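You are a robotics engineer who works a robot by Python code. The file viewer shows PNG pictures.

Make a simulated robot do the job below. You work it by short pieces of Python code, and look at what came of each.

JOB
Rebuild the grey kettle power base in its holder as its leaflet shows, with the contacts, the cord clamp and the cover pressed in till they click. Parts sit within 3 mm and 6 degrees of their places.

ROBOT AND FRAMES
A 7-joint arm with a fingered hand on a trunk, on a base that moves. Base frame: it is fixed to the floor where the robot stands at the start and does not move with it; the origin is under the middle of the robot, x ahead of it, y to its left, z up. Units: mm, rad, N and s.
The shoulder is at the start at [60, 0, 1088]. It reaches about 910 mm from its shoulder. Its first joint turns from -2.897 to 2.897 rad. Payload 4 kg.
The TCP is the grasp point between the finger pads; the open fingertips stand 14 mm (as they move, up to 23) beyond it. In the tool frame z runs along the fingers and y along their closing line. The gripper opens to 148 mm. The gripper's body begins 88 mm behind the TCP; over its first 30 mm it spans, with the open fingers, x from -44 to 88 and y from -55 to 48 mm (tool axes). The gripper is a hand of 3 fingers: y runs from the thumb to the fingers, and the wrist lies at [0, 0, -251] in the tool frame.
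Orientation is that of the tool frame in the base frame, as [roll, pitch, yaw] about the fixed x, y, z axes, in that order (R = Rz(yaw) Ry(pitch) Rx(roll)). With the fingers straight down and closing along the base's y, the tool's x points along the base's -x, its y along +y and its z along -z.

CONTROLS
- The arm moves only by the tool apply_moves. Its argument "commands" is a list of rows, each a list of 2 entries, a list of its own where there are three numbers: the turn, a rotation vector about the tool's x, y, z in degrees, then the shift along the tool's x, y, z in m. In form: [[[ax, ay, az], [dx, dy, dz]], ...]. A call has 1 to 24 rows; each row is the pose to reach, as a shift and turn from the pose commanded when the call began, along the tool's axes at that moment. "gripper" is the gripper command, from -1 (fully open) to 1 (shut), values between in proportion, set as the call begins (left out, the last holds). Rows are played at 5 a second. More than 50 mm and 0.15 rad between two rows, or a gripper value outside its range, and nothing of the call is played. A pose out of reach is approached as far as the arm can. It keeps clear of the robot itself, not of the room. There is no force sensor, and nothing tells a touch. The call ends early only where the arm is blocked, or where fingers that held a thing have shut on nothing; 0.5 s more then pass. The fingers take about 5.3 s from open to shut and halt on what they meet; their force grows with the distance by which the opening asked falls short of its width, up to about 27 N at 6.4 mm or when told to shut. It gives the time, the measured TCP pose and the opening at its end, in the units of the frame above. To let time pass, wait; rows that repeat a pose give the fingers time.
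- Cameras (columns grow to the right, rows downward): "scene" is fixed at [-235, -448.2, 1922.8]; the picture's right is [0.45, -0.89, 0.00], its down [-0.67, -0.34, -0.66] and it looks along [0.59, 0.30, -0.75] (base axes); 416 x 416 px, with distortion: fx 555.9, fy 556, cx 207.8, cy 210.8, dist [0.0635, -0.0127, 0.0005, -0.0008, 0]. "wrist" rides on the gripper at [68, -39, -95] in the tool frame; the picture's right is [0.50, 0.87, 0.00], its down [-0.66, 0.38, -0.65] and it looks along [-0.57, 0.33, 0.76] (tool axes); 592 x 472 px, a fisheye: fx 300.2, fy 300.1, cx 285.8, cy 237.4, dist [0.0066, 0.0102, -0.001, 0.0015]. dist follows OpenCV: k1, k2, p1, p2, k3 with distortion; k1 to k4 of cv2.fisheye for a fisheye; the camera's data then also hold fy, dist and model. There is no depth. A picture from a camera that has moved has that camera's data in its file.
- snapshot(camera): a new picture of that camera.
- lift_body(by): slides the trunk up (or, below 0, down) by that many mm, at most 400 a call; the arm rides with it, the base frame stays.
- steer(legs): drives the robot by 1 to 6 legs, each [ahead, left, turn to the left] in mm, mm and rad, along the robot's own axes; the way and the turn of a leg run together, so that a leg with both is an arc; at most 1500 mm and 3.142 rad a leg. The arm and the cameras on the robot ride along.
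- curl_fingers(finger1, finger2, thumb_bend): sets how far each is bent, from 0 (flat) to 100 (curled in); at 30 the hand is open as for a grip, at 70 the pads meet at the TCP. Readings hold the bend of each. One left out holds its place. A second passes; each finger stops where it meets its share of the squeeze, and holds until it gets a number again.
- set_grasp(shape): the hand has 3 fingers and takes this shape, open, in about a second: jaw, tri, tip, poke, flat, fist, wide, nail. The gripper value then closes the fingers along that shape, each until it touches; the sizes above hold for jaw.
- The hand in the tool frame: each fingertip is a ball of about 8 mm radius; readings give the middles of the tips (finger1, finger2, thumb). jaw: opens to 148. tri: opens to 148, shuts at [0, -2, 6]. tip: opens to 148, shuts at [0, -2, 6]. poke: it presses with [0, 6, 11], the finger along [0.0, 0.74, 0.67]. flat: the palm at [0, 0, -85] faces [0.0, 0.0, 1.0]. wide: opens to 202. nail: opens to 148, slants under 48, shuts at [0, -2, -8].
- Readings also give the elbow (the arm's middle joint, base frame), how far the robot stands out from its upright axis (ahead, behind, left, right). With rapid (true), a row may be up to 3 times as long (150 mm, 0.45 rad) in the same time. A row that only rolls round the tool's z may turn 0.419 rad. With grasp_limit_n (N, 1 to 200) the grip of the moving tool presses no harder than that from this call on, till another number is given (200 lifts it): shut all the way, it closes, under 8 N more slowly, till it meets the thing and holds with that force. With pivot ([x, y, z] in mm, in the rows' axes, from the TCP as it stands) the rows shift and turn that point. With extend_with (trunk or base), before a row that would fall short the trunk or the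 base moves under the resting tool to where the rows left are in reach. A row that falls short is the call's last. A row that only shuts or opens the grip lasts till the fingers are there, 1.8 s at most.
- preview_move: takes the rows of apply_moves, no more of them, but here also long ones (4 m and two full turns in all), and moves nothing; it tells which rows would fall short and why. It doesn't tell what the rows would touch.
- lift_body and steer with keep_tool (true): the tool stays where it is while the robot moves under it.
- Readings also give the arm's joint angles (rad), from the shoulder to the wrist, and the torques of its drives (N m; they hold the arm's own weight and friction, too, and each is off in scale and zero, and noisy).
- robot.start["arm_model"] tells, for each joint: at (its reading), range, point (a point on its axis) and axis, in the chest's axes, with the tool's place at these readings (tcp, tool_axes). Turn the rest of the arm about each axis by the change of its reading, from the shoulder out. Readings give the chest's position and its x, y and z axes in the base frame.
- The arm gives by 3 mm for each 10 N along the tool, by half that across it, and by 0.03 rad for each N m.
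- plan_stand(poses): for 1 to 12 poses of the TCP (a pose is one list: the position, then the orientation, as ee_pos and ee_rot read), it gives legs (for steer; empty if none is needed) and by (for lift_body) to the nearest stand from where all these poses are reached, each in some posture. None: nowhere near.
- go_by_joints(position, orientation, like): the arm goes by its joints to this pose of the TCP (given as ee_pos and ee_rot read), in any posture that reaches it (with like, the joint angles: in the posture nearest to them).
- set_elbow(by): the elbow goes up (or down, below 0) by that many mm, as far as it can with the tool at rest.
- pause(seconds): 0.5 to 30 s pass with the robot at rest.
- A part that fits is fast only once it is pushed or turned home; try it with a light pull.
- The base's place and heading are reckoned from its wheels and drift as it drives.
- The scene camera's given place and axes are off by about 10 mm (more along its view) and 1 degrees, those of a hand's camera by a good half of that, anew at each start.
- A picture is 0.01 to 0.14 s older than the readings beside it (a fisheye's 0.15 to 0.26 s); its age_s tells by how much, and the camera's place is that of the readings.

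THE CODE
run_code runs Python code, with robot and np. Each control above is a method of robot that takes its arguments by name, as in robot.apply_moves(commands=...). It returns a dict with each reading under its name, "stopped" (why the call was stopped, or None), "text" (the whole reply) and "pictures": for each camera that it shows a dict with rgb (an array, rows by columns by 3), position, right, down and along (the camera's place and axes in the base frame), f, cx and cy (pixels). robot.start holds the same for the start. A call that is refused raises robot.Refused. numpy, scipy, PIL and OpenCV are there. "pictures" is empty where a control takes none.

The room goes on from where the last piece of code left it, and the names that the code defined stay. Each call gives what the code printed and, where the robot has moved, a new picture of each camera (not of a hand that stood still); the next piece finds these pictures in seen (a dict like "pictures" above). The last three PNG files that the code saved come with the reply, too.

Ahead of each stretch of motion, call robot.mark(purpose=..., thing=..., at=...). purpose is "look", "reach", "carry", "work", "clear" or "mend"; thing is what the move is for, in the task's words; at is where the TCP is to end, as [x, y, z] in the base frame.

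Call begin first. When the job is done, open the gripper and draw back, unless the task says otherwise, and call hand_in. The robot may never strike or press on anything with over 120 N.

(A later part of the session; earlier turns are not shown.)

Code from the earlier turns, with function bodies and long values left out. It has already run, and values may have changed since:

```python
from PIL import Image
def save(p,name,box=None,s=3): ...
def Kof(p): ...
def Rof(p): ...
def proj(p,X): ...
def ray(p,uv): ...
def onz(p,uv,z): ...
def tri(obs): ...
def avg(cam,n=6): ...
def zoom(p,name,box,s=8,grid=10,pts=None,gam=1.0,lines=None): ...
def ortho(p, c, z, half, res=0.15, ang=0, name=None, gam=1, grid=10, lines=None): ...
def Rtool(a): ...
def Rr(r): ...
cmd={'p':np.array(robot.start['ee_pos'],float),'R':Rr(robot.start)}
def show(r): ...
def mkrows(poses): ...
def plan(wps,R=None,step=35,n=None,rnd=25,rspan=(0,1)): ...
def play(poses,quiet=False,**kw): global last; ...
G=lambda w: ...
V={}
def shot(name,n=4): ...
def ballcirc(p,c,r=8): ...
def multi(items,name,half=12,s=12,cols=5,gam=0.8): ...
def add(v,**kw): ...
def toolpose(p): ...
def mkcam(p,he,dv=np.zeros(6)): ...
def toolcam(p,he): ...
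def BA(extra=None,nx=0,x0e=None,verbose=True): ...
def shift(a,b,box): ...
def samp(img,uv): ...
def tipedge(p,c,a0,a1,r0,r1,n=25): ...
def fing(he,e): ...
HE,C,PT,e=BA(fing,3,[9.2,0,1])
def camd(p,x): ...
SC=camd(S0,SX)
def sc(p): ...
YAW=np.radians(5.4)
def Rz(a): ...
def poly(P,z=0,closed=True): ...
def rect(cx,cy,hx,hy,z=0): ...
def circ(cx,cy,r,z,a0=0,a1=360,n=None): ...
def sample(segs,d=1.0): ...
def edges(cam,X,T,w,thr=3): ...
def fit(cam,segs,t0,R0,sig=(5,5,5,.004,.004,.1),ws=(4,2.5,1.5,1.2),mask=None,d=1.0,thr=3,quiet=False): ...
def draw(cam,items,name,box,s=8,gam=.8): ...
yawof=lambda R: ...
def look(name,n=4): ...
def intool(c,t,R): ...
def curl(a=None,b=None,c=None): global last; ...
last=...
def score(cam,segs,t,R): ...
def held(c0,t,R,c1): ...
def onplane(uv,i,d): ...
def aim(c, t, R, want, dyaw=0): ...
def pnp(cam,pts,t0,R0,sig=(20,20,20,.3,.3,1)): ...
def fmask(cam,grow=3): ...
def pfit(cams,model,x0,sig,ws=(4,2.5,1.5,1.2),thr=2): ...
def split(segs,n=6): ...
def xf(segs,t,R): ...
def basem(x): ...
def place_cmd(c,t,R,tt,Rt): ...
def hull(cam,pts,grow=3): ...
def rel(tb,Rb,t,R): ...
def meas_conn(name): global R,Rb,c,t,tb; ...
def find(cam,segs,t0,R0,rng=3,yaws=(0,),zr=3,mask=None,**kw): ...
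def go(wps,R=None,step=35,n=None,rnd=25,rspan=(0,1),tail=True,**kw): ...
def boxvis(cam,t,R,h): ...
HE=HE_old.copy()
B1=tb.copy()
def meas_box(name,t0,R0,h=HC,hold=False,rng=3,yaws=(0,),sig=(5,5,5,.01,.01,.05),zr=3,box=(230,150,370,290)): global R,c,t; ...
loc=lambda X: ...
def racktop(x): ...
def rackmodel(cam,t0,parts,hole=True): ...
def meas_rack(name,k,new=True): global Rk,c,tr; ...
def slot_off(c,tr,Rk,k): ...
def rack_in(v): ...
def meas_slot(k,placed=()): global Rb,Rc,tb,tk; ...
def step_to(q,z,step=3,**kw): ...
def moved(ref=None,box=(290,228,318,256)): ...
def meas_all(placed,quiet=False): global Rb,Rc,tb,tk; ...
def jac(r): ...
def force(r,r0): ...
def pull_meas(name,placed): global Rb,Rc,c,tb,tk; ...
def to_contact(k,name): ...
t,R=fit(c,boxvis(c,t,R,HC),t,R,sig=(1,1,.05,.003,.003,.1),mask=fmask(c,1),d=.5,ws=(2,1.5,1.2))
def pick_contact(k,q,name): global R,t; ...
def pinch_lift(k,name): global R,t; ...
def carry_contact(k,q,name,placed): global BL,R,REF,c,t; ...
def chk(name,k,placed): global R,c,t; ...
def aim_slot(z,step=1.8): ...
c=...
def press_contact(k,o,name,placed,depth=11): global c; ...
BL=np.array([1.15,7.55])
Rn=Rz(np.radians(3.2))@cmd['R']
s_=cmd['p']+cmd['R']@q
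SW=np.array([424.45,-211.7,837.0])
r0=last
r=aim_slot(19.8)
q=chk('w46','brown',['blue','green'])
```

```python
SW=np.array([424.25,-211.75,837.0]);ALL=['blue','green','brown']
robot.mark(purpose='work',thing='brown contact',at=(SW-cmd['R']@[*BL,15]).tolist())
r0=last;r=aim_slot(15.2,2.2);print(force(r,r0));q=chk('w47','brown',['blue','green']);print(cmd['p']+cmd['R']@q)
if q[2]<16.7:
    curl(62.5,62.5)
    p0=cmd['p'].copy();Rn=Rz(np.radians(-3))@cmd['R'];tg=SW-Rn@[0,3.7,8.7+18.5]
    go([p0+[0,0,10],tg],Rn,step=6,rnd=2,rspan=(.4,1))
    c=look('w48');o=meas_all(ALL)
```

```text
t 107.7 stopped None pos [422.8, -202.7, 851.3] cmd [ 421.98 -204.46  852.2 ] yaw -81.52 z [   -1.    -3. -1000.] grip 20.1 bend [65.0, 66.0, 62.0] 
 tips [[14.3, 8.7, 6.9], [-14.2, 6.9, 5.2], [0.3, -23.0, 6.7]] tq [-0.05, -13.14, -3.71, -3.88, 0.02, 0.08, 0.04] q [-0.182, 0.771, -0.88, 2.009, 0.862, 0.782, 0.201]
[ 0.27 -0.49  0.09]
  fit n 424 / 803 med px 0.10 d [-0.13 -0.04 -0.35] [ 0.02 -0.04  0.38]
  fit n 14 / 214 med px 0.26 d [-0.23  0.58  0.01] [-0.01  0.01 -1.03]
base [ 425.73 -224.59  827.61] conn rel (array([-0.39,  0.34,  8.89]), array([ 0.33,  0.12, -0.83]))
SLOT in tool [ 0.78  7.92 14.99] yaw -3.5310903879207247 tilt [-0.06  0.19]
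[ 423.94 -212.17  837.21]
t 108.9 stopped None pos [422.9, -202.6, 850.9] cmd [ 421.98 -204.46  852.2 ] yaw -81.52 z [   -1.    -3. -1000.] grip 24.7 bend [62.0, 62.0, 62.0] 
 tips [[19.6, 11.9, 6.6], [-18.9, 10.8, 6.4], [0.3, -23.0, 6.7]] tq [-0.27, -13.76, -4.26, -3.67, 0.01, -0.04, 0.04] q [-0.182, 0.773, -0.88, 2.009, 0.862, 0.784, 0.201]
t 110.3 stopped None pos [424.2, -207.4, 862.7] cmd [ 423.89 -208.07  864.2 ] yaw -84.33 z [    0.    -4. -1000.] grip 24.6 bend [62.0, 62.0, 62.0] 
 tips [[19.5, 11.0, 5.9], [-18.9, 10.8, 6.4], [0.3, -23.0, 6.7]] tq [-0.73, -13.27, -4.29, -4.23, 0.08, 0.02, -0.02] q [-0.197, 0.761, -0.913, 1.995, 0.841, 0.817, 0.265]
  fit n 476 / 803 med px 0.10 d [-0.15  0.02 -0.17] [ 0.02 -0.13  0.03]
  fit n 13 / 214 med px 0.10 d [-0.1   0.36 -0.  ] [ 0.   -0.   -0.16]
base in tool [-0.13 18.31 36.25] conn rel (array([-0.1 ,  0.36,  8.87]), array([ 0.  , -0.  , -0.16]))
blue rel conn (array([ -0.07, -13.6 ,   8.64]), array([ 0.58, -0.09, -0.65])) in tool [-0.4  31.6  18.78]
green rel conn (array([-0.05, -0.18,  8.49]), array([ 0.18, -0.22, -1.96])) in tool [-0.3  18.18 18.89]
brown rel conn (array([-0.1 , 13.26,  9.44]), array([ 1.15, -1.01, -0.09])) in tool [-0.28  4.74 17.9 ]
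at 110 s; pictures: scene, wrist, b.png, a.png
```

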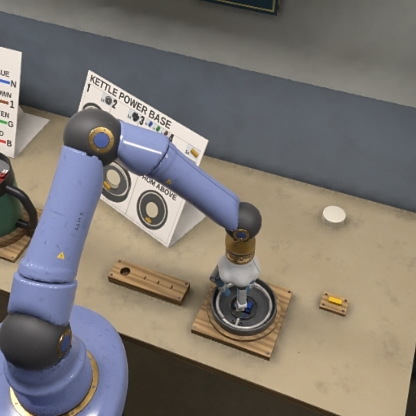

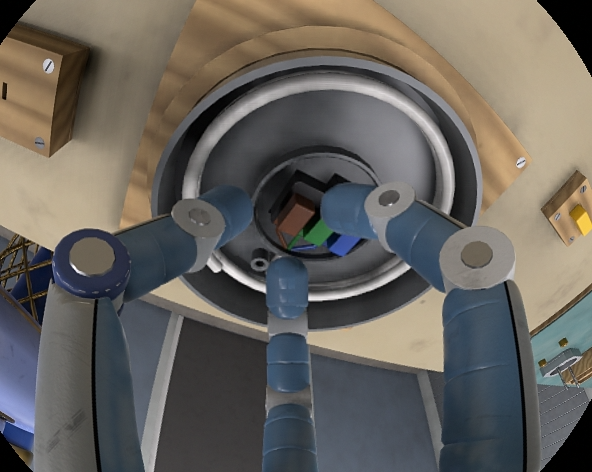

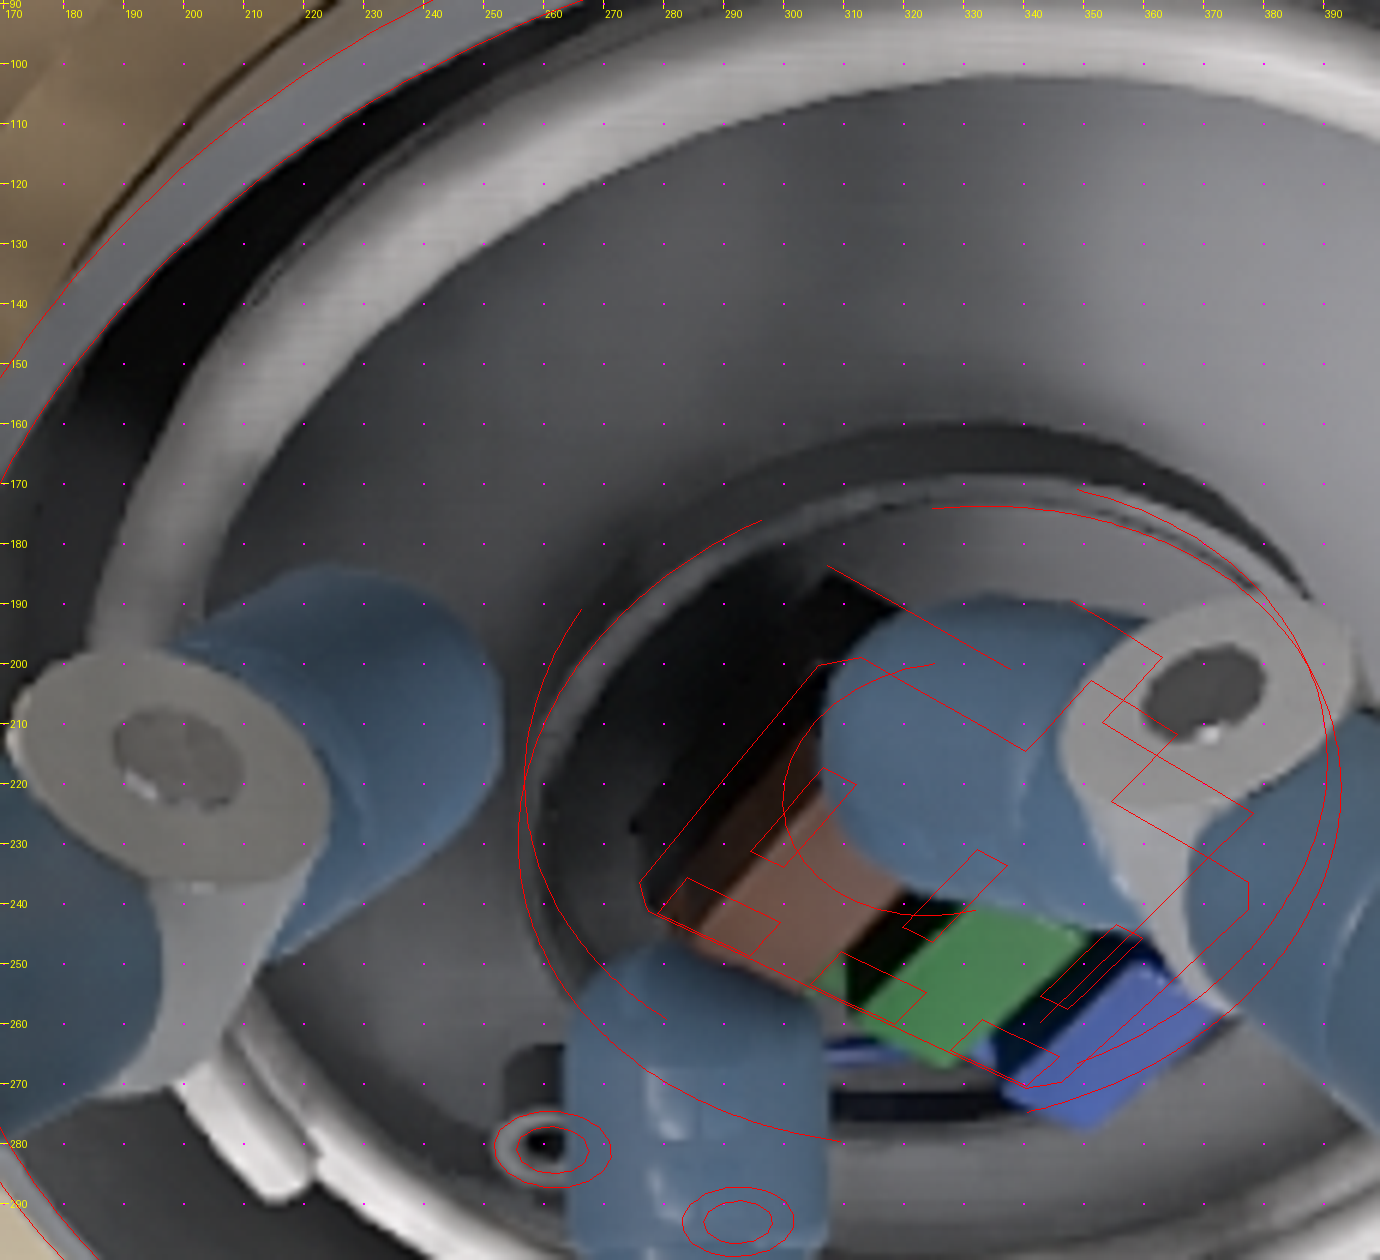

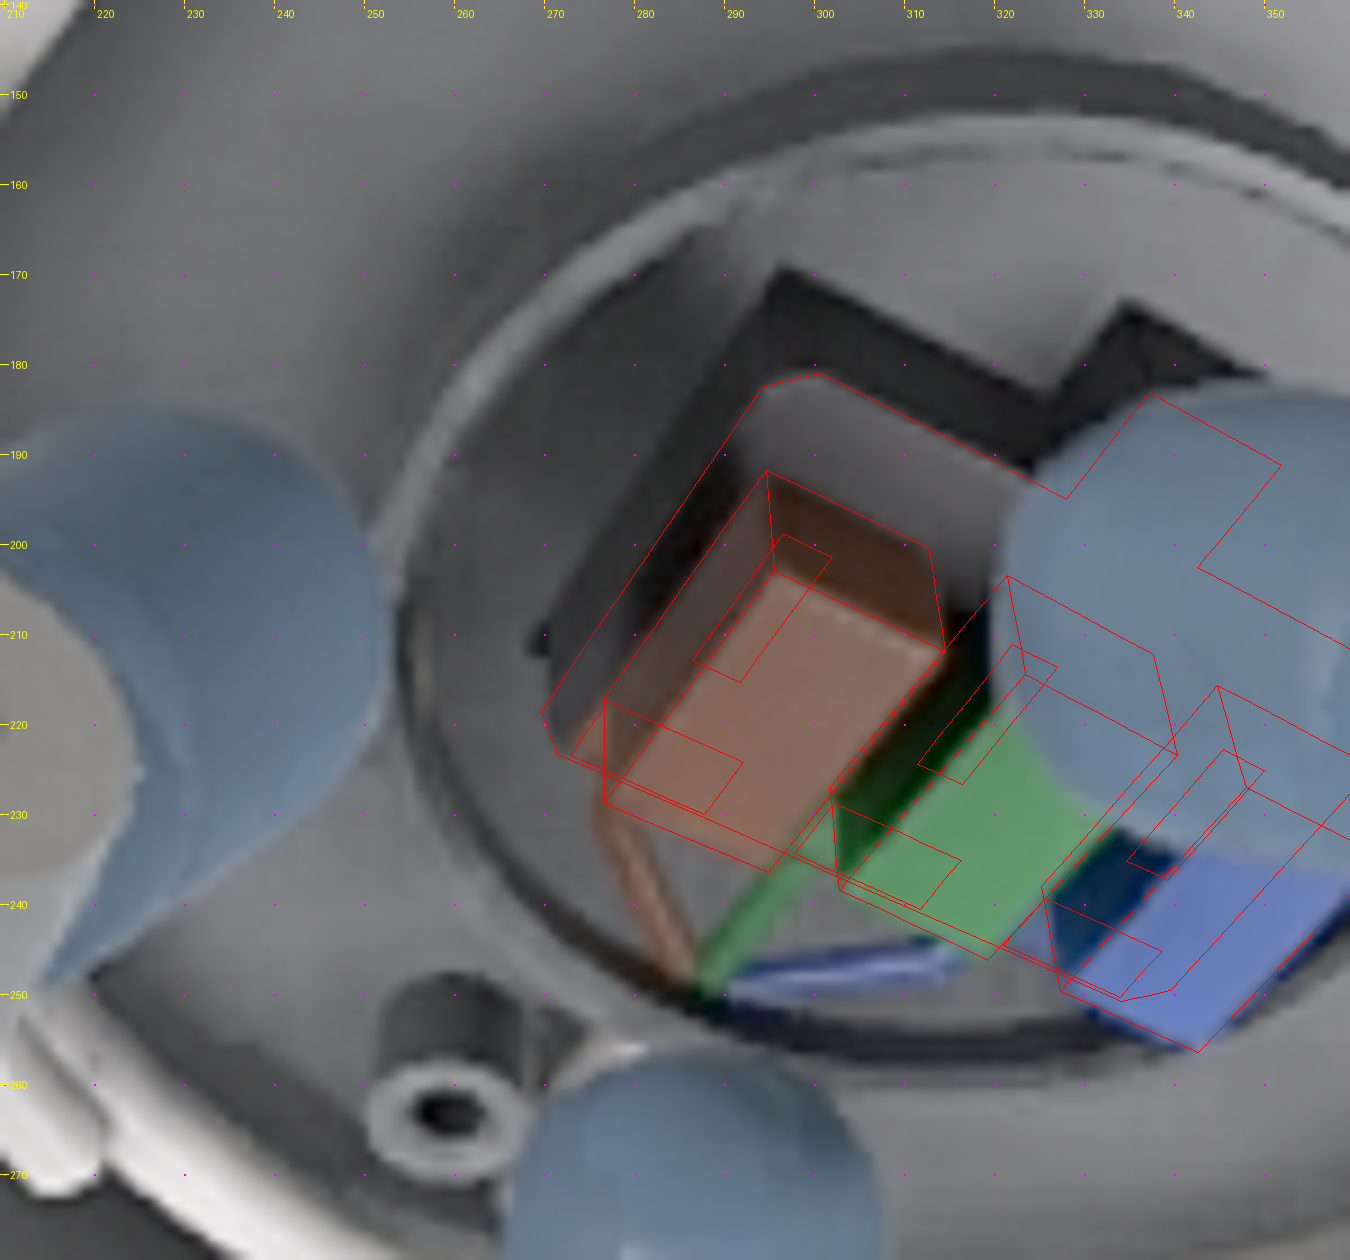

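```python
o=press_contact('brown',o,'w49',ALL,12.5)
zoom(c,'b.png',(520,150,592,260),12,gam=.8)
zoom(C['w21'],'c.png',(520,135,592,245),12,gam=.8)
```

```text
t 112.0 stopped None pos [424.2, -207.4, 862.7] cmd [ 423.89 -208.07  864.2 ] yaw -84.44 z [    0.    -4. -1000.] grip 0.0 bend [70.0, 70.0, 70.0] 
 tips [[8.0, 4.6, 7.0], [-6.0, 4.4, 6.9], [-0.3, -7.2, 7.0]] tq [-0.25, -13.57, -4.1, -3.91, 0.02, -0.06, 0.04] q [-0.197, 0.763, -0.913, 1.995, 0.843, 0.817, 0.267]
t 113.8 stopped None pos [424.0, -210.0, 857.0] cmd [ 423.71 -209.13  848.5 ] yaw -84.56 z [    5.   -11. -1000.] grip 0.0 bend [70.0, 70.0, 70.0] 
 tips [[7.7, 3.3, 6.6], [-5.6, 3.2, 5.4], [-0.2, -7.8, 5.8]] tq [-1.05, -5.18, 1.59, 1.4, 0.17, 0.44, 0.05] q [-0.182, 0.773, -0.897, 1.993, 0.857, 0.798, 0.255]
force [ 0.51 -2.12 26.  ]
t 114.7 stopped None pos [422.9, -207.0, 861.0] cmd [ 423.71 -209.13  863.  ] yaw -84.61 z [    0.    -4. -1000.] grip 0.0 bend [70.0, 70.0, 70.0] 
 tips [[7.4, 3.0, 6.2], [-6.1, 4.9, 6.4], [0.4, -7.2, 5.6]] tq [-0.14, -13.18, -4.1, -4.17, -0.01, 0.02, 0.05] q [-0.188, 0.761, -0.904, 1.997, 0.841, 0.81, 0.265]
t 115.8 stopped None pos [423.6, -208.8, 870.9] cmd [ 423.71 -209.13  873.  ] yaw -84.50 z [    0.    -4. -1000.] grip 32.7 bend [62.0, 61.0, 61.0] 
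 tips [[19.9, 12.9, 6.2], [-21.3, 12.8, 6.2], [-0.3, -24.2, 5.3]] tq [-0.08, -12.88, -4.14, -4.07, 0.05, -0.06, 0.04] q [-0.201, 0.745, -0.923, 1.99, 0.819, 0.831, 0.283]
  fit n 510 / 803 med px 0.10 d [ 0.11 -0.19 -0.1 ] [-0.   -0.11 -0.13]
  fit n 30 / 214 med px 0.10 d [-0.2   0.54 -0.  ] [-0.   -0.01 -0.18]
base in tool [ 0.13 16.8  44.39] conn rel (array([-0.2 ,  0.54,  8.87]), array([-0.  , -0.01, -0.18]))
blue rel conn (array([  0.19, -13.74,   8.51]), array([-0.06, -0.1 ,  0.84])) in tool [-0.01 30.06 27.05]
green rel conn (array([ 0.02, -0.37,  8.42]), array([ 0.18, -0.36, -1.73])) in tool [-0.09 16.68 27.1 ]
brown rel conn (array([-0.28, 13.18,  8.34]), array([ 1.19, -0.45, -0.44])) in tool [-0.3   3.14 27.15]
at 116 s; pictures: scene, wrist, a.png, b.png, c.png
```

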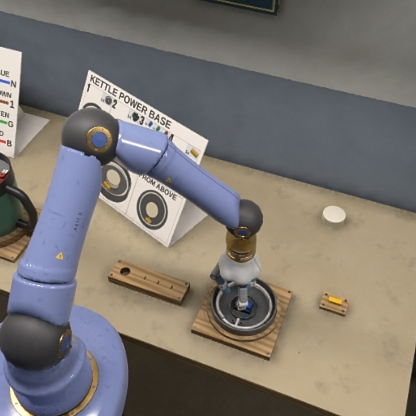

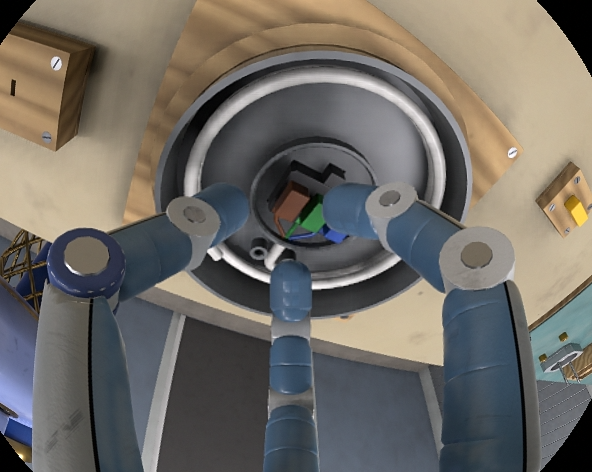

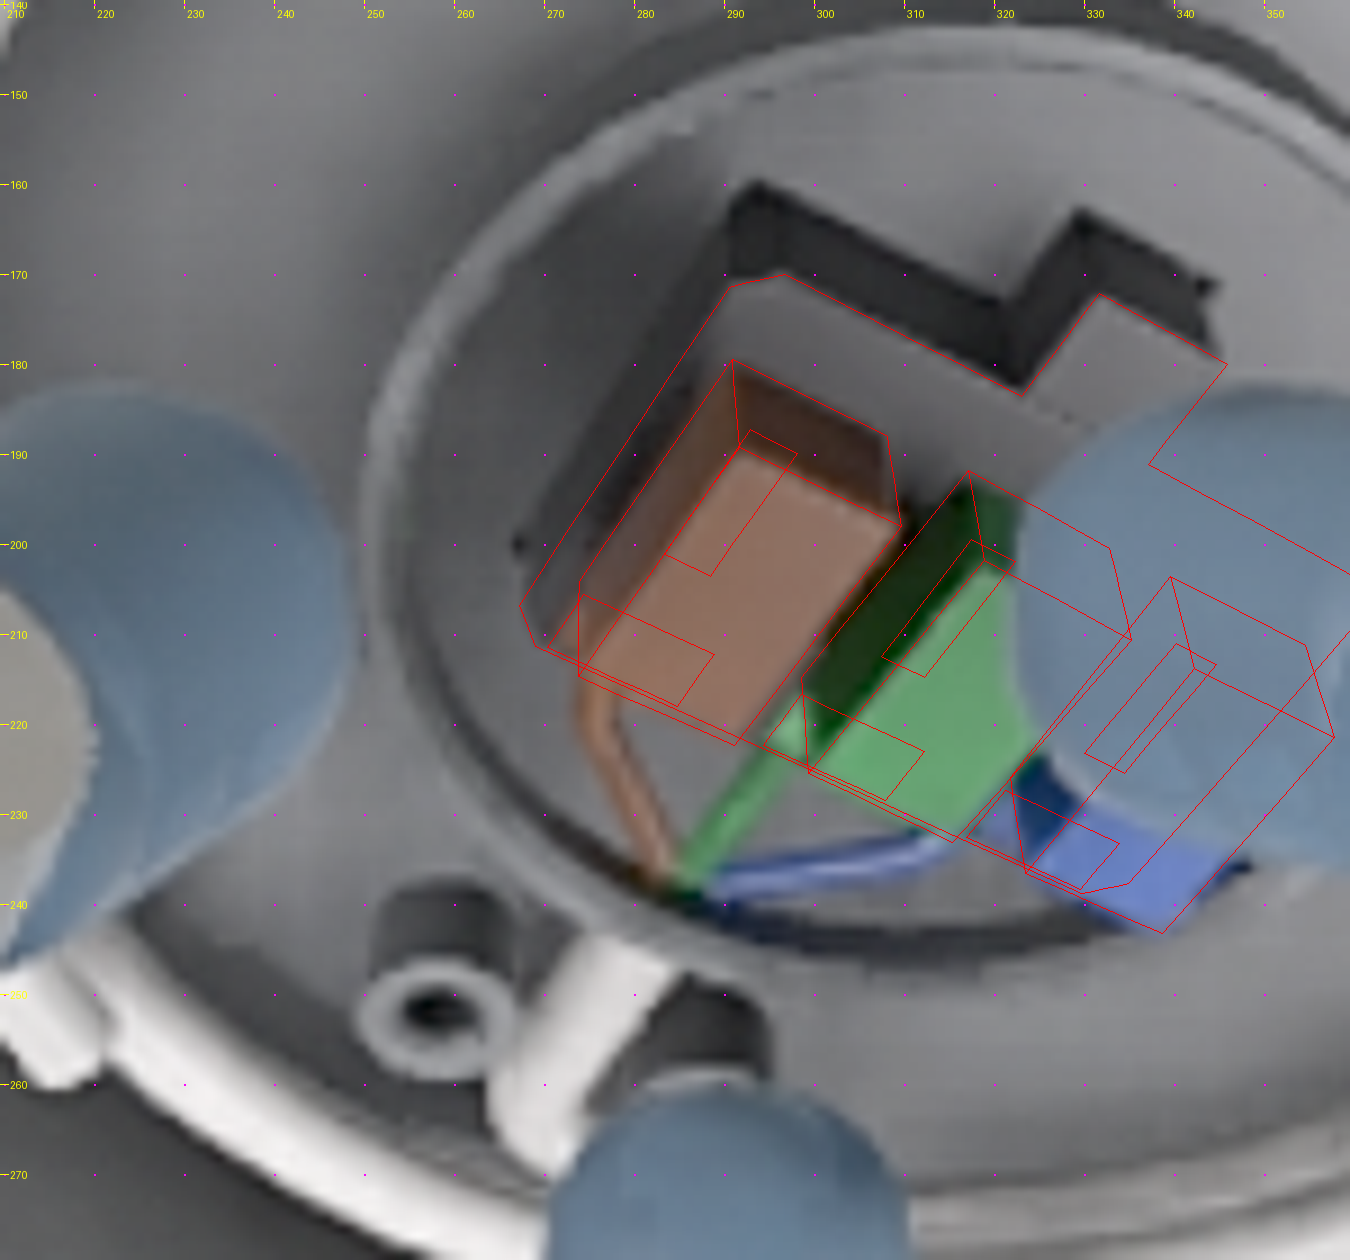

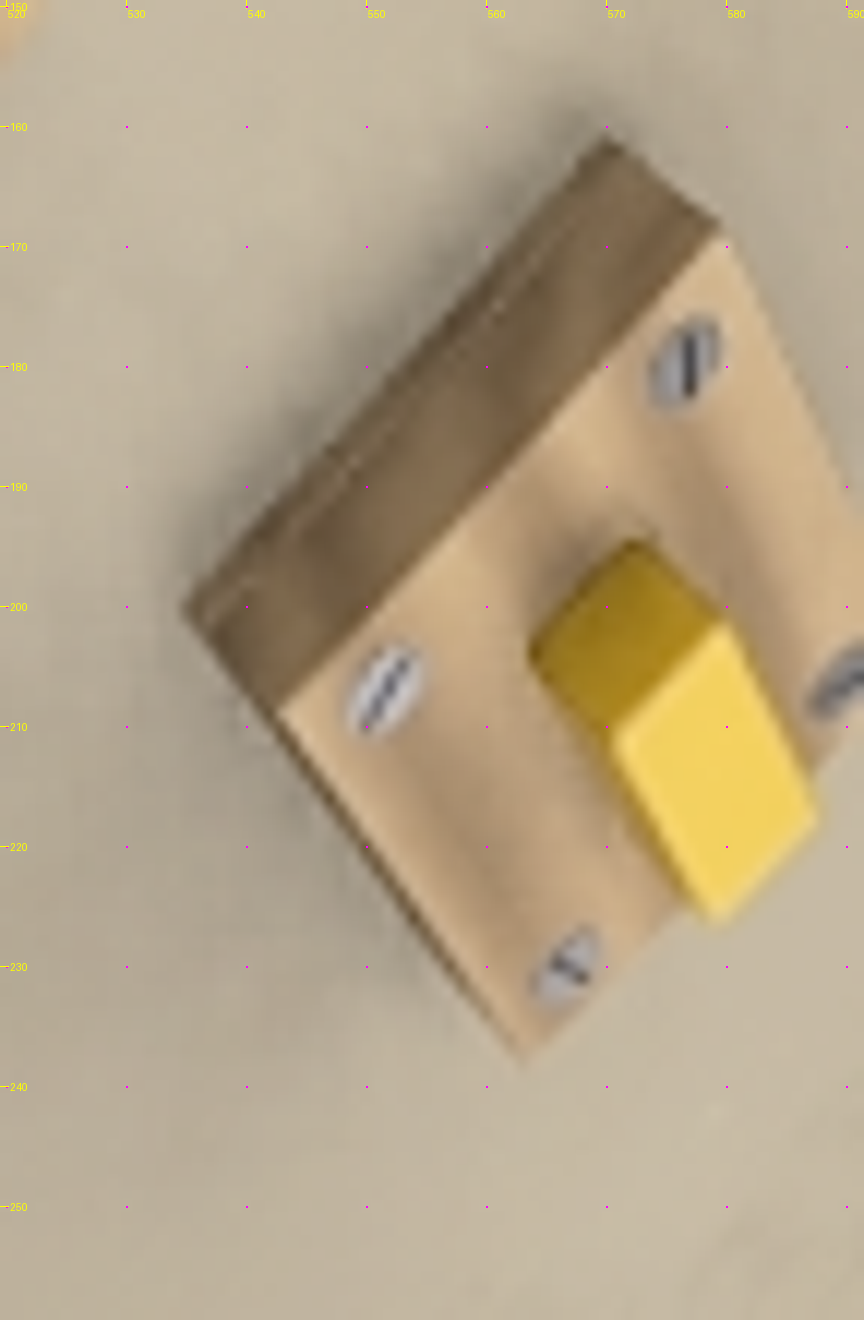

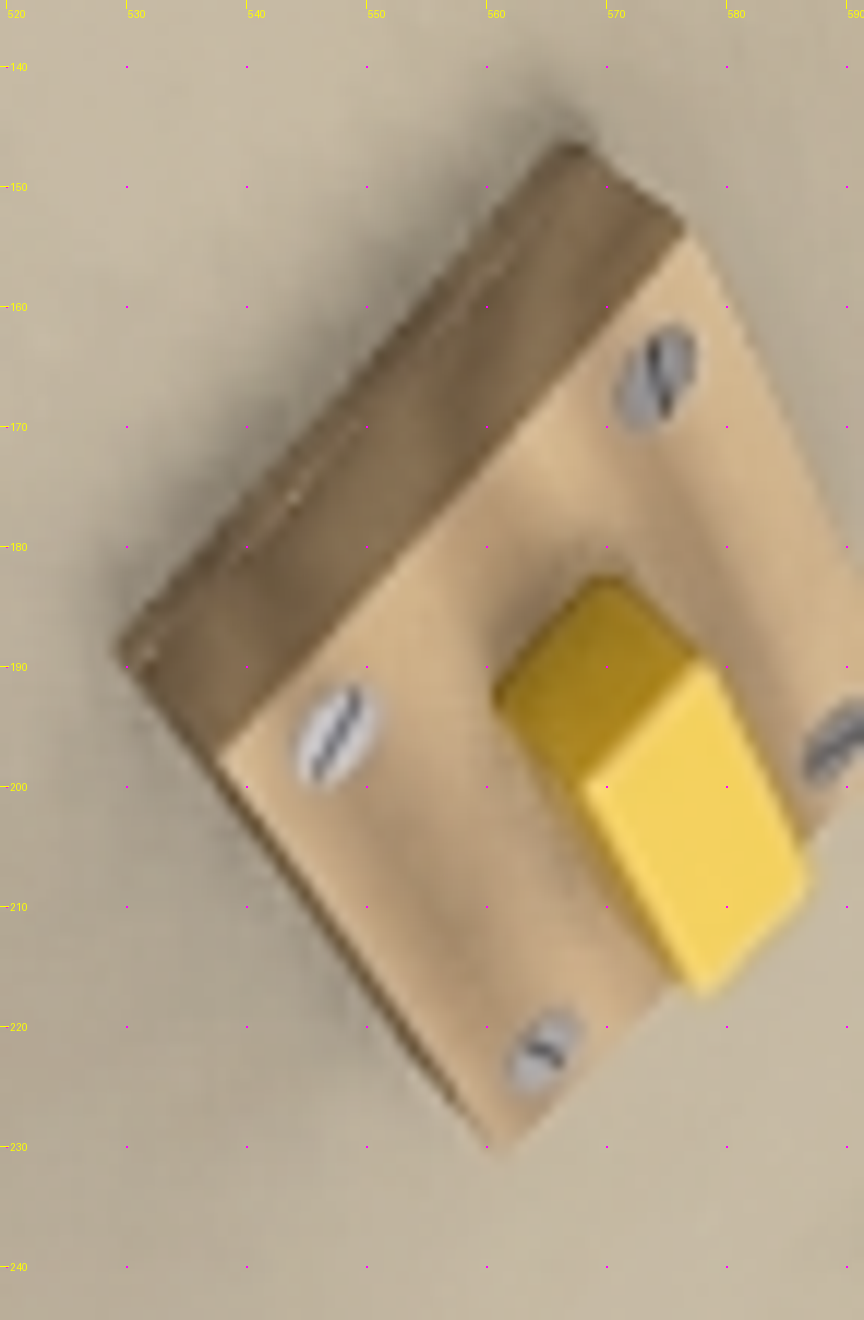

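```python
print(list(C.keys()))
a=[(579.8,201.2),(570.3,210.8),(579.2,226.5),(587.8,217.5)];b=[(578.2,189.3),(568,199.8),(578.2,217.7),(587.2,208.3)];c=[(352.8,364.8),(342,365),(331.5,378.3),(341.8,378.3)]
print(tri([(C['w49'],np.mean(a,0)),(C['w21'],np.mean(b,0)),(C['w15'],np.mean(c,0)),(SC,(334.8,299.5))]))
for i in range(4): print(tri([(C['w49'],a[i]),(C['w21'],b[i]),(C['w15'],c[i])]))
for v in ['w0','w2','w3']: C[v]=mkcam(V[v],HE)
print(tri([(SC,(333.7,213.5)),(C['w0'],(113,311)),(C['w2'],(366,406.7)),(C['w3'],(336,434))]))
s=sc(avg('scene'));zoom(s,'s.png',(150,130,416,380),4,grid=20)
c=look('k0');zoom(c,'w.png',(0,0,592,472),2,grid=50,gam=.8)
```

```text
['w0', 'w1', 'w2', 'w3', 'w4', 'w4b', 'w5', 'w6', 'w7', 'w8', 'w9', 'w10', 'w11', 'w12', 'w13', 'w14', 'w15', 'w16', 'w17', 'w18', 'w19', 'w20', 'w21', 'w22', 'w23', 'w24', 'w25', 'w26', 'w27', 'w28', 'w29', 'w30', 'w31', 'w32a', 'w32b', 'w33a', 'w33b', 'w34', 'w35', 'w36', 'w37', 'w38', 'w39', 'w40', 'w41', 'w42a', 'w42b', 'w43', 'w44', 'w45', 'w46', 'w47', 'w48', 'w49']
(array([ 542.84, -406.82,  823.35]), [array([-1.5,  0. ]), array([-0.9,  0.1]), array([0.1, 0.2]), array([ 0.4, -0.7])])
(array([ 548.81, -395.22,  821.77]), [array([-0.6, -0.7]), array([ 0. , -0.3]), array([-0.2,  0.9])])
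(array([ 537.59, -396.25,  821.68]), [array([-0.5, -0.4]), array([ 0.2, -0.1]), array([-0.1,  0.4])])
(array([ 540.6 , -426.66,  822.16]), [array([-0.3, -0.2]), array([0.2, 0. ]), array([-0. ,  0.2])])
(array([ 551.16, -424.06,  822.92]), [array([-0.4, -0.1]), array([ 0.2, -0.3]), array([-0.1,  0.3])])
(array([ 797.89, -319.4 ,  821.8 ]), [array([-0.1, -0.4]), array([0.1, 0.6]), array([-1. ,  0.5]), array([ 0.1, -1.1])])
at 116 s; pictures: s.png, w.png
```

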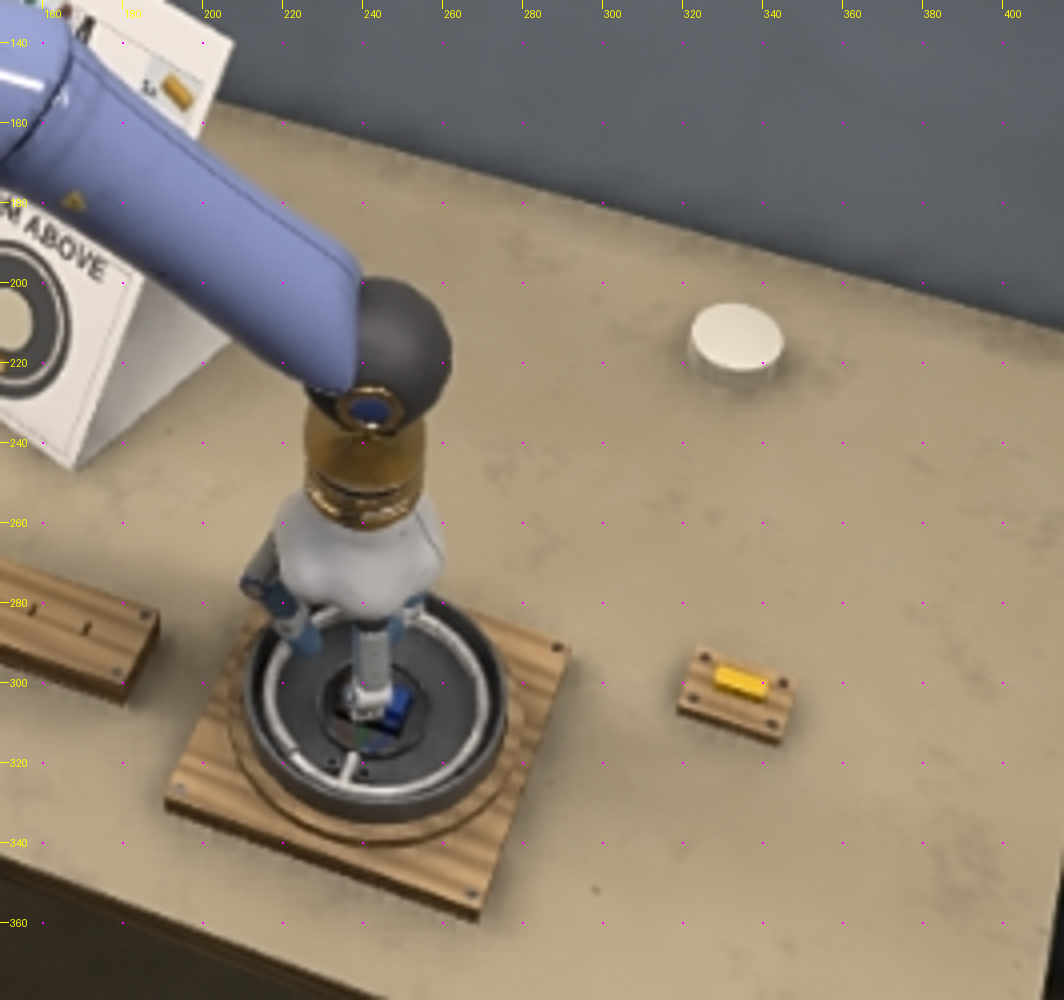

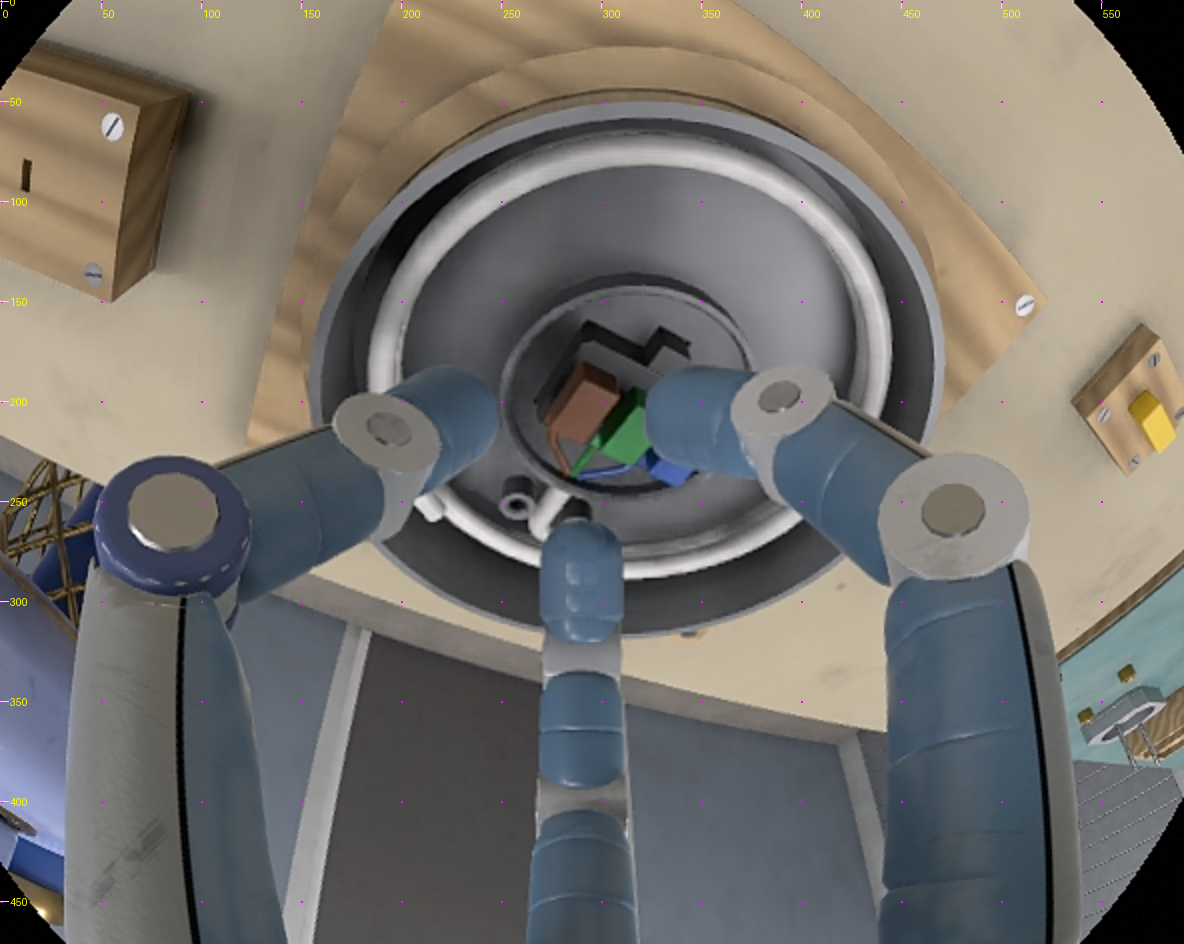

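```python
ims=[Image.fromarray(C[v]['rgb']) for v in ['w0','w1','w2','w3','w15','w21']]
W=Image.new('RGB',(592*3,472*2))
for i,im in enumerate(ims): W.paste(im,(592*(i%3),472*(i//3)))
W.save('a.png')
zoom(SC,'s.png',(0,80,230,260),5,grid=20)
zoom(s,'b.png',(310,280,360,325),18,grid=10)
```

```text
at 116 s; pictures: a.png, s.png, b.png
```

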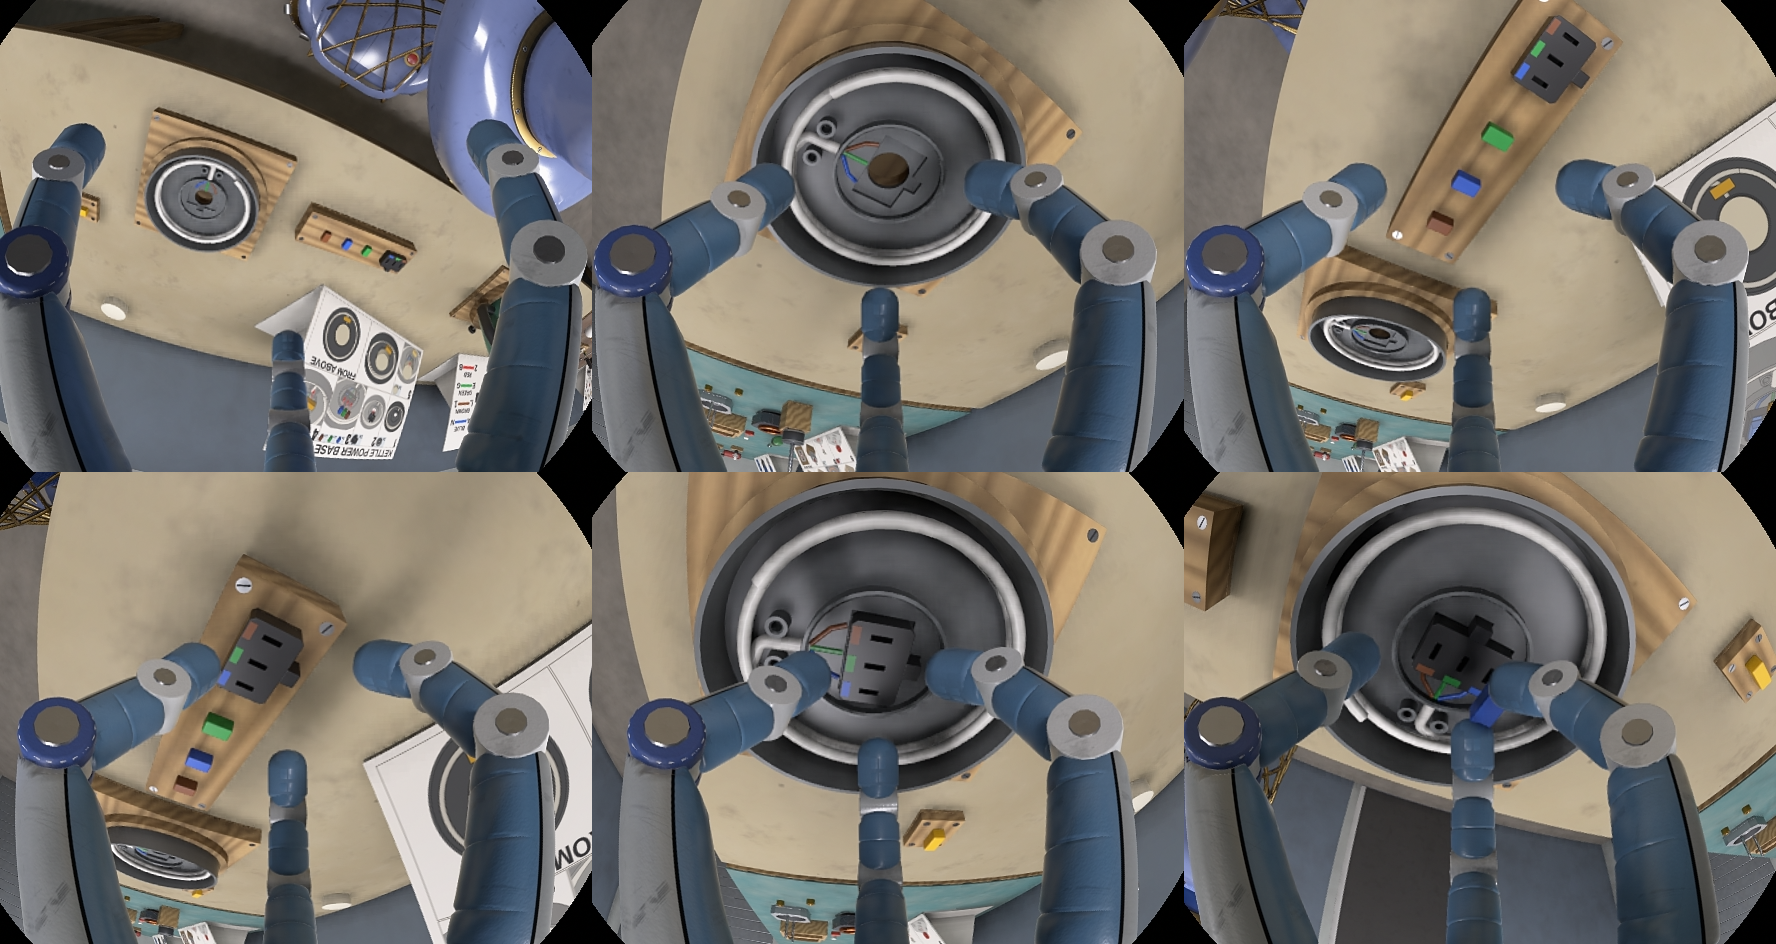

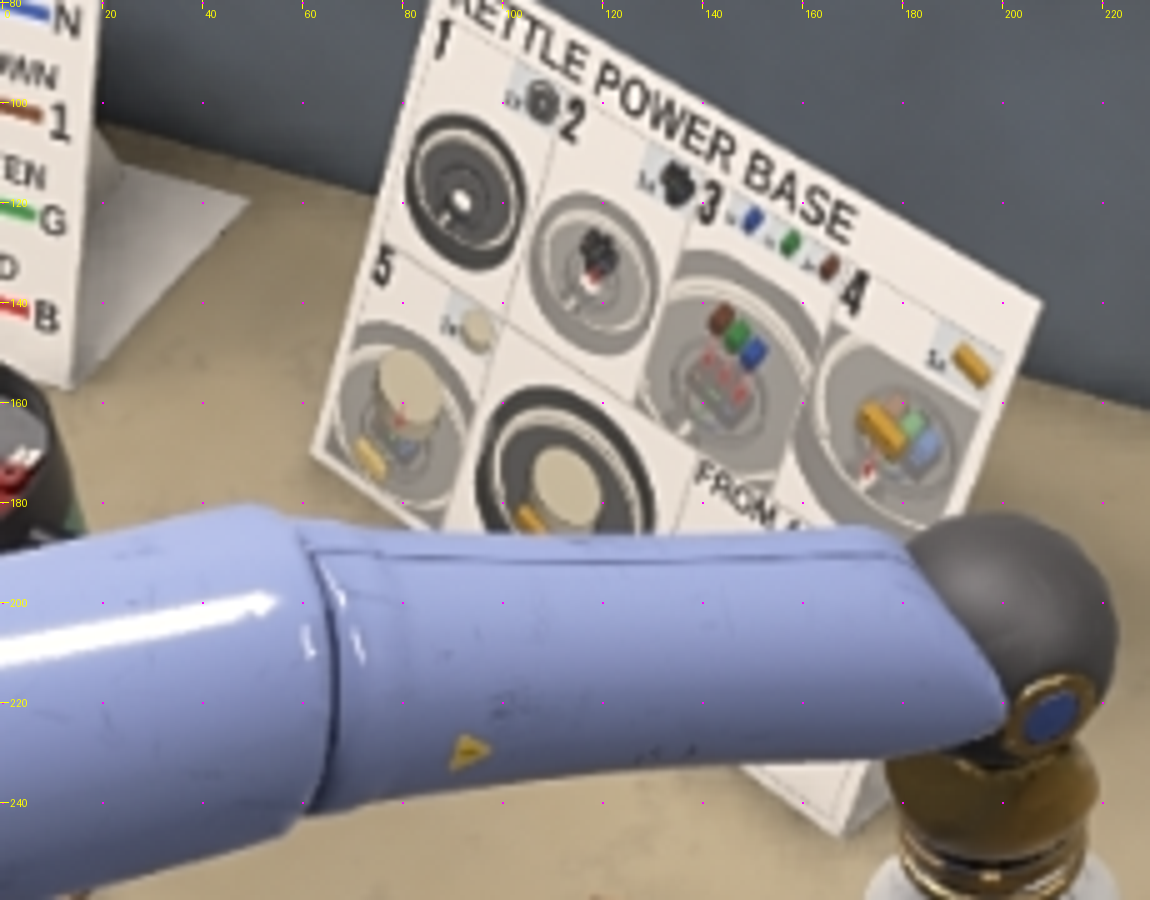

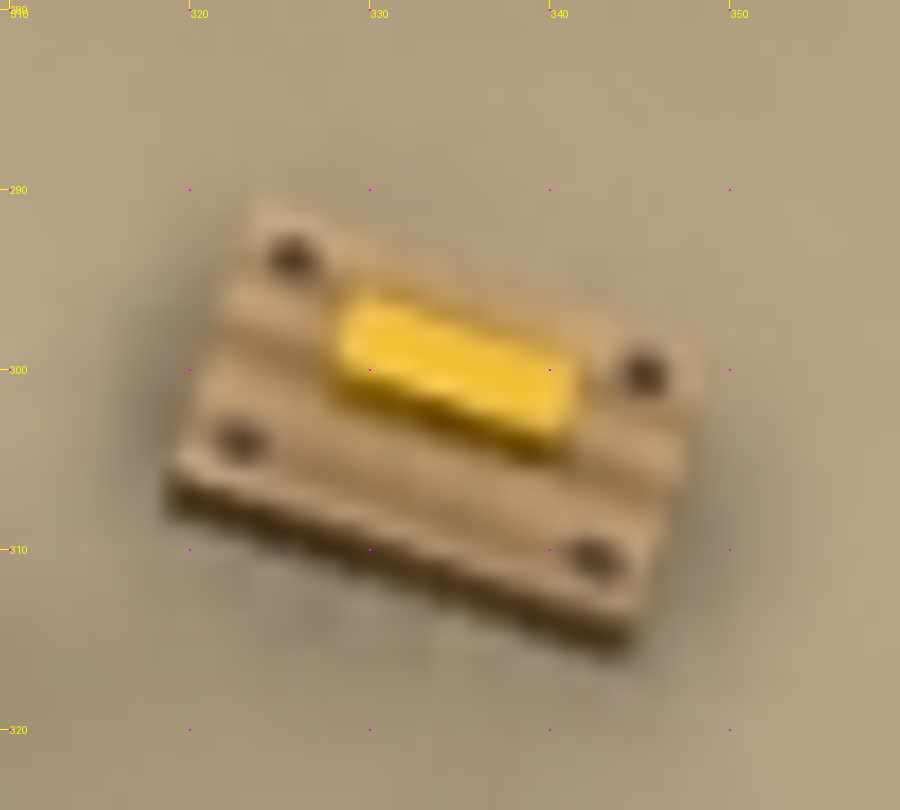

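```python
RB=Rz(YAW)
cc=B1+RB@np.array([-50,0,5.08])
ims=[]
for v in ['w1','w21','w49','w15']:
    ortho(C[v],cc,cc[2],(45,50),res=.15,ang=YAW,name='t.png',gam=.7);ims.append(Image.open('t.png').copy());print(v,RB.T@(C[v]['position']-B1))
w,h=ims[0].size;W=Image.new('RGB',(2*w,2*h))
for i,im in enumerate(ims): W.paste(im,(w*(i%2),h*(i//2)))
W.save('a.png')
S_=[[(576.6,179.8),(551.6,206.9),(566.7,230)],[(574.1,166),(547.5,195.8),(564.7,222)],[(363.4,352),(334.3,351.3),(319.3,371.8)]]
for i in range(3): print(tri([(C[v],S_[j][i]) for j,v in enumerate(['w49','w21','w15'])]))
zoom(C['w15'],'b.png',(305,330,380,390),14,gam=.9)
zoom(C['w21'],'t.png',(525,140,592,235),10,gam=.9)
```

```text
w1 [-48.16  68.03 150.85]
w21 [ 63.38  33.11 122.35]
w49 [ 65.77  54.97 127.2 ]
w15 [-16.84  65.22 117.66]
(array([ 557.41, -385.44,  811.7 ]), [array([-0.6, -0.6]), array([ 0.2, -0. ]), array([-0.1,  0.6])])
(array([ 526.83, -388.13,  811.84]), [array([-0.6, -0.4]), array([ 0.3, -0.2]), array([-0.1,  0.6])])
(array([ 531.37, -435.01,  811.69]), [array([-0.5, -0.4]), array([ 0.2, -0.2]), array([-0.1,  0.5])])
at 116 s; pictures: a.png, b.png, t.png
```

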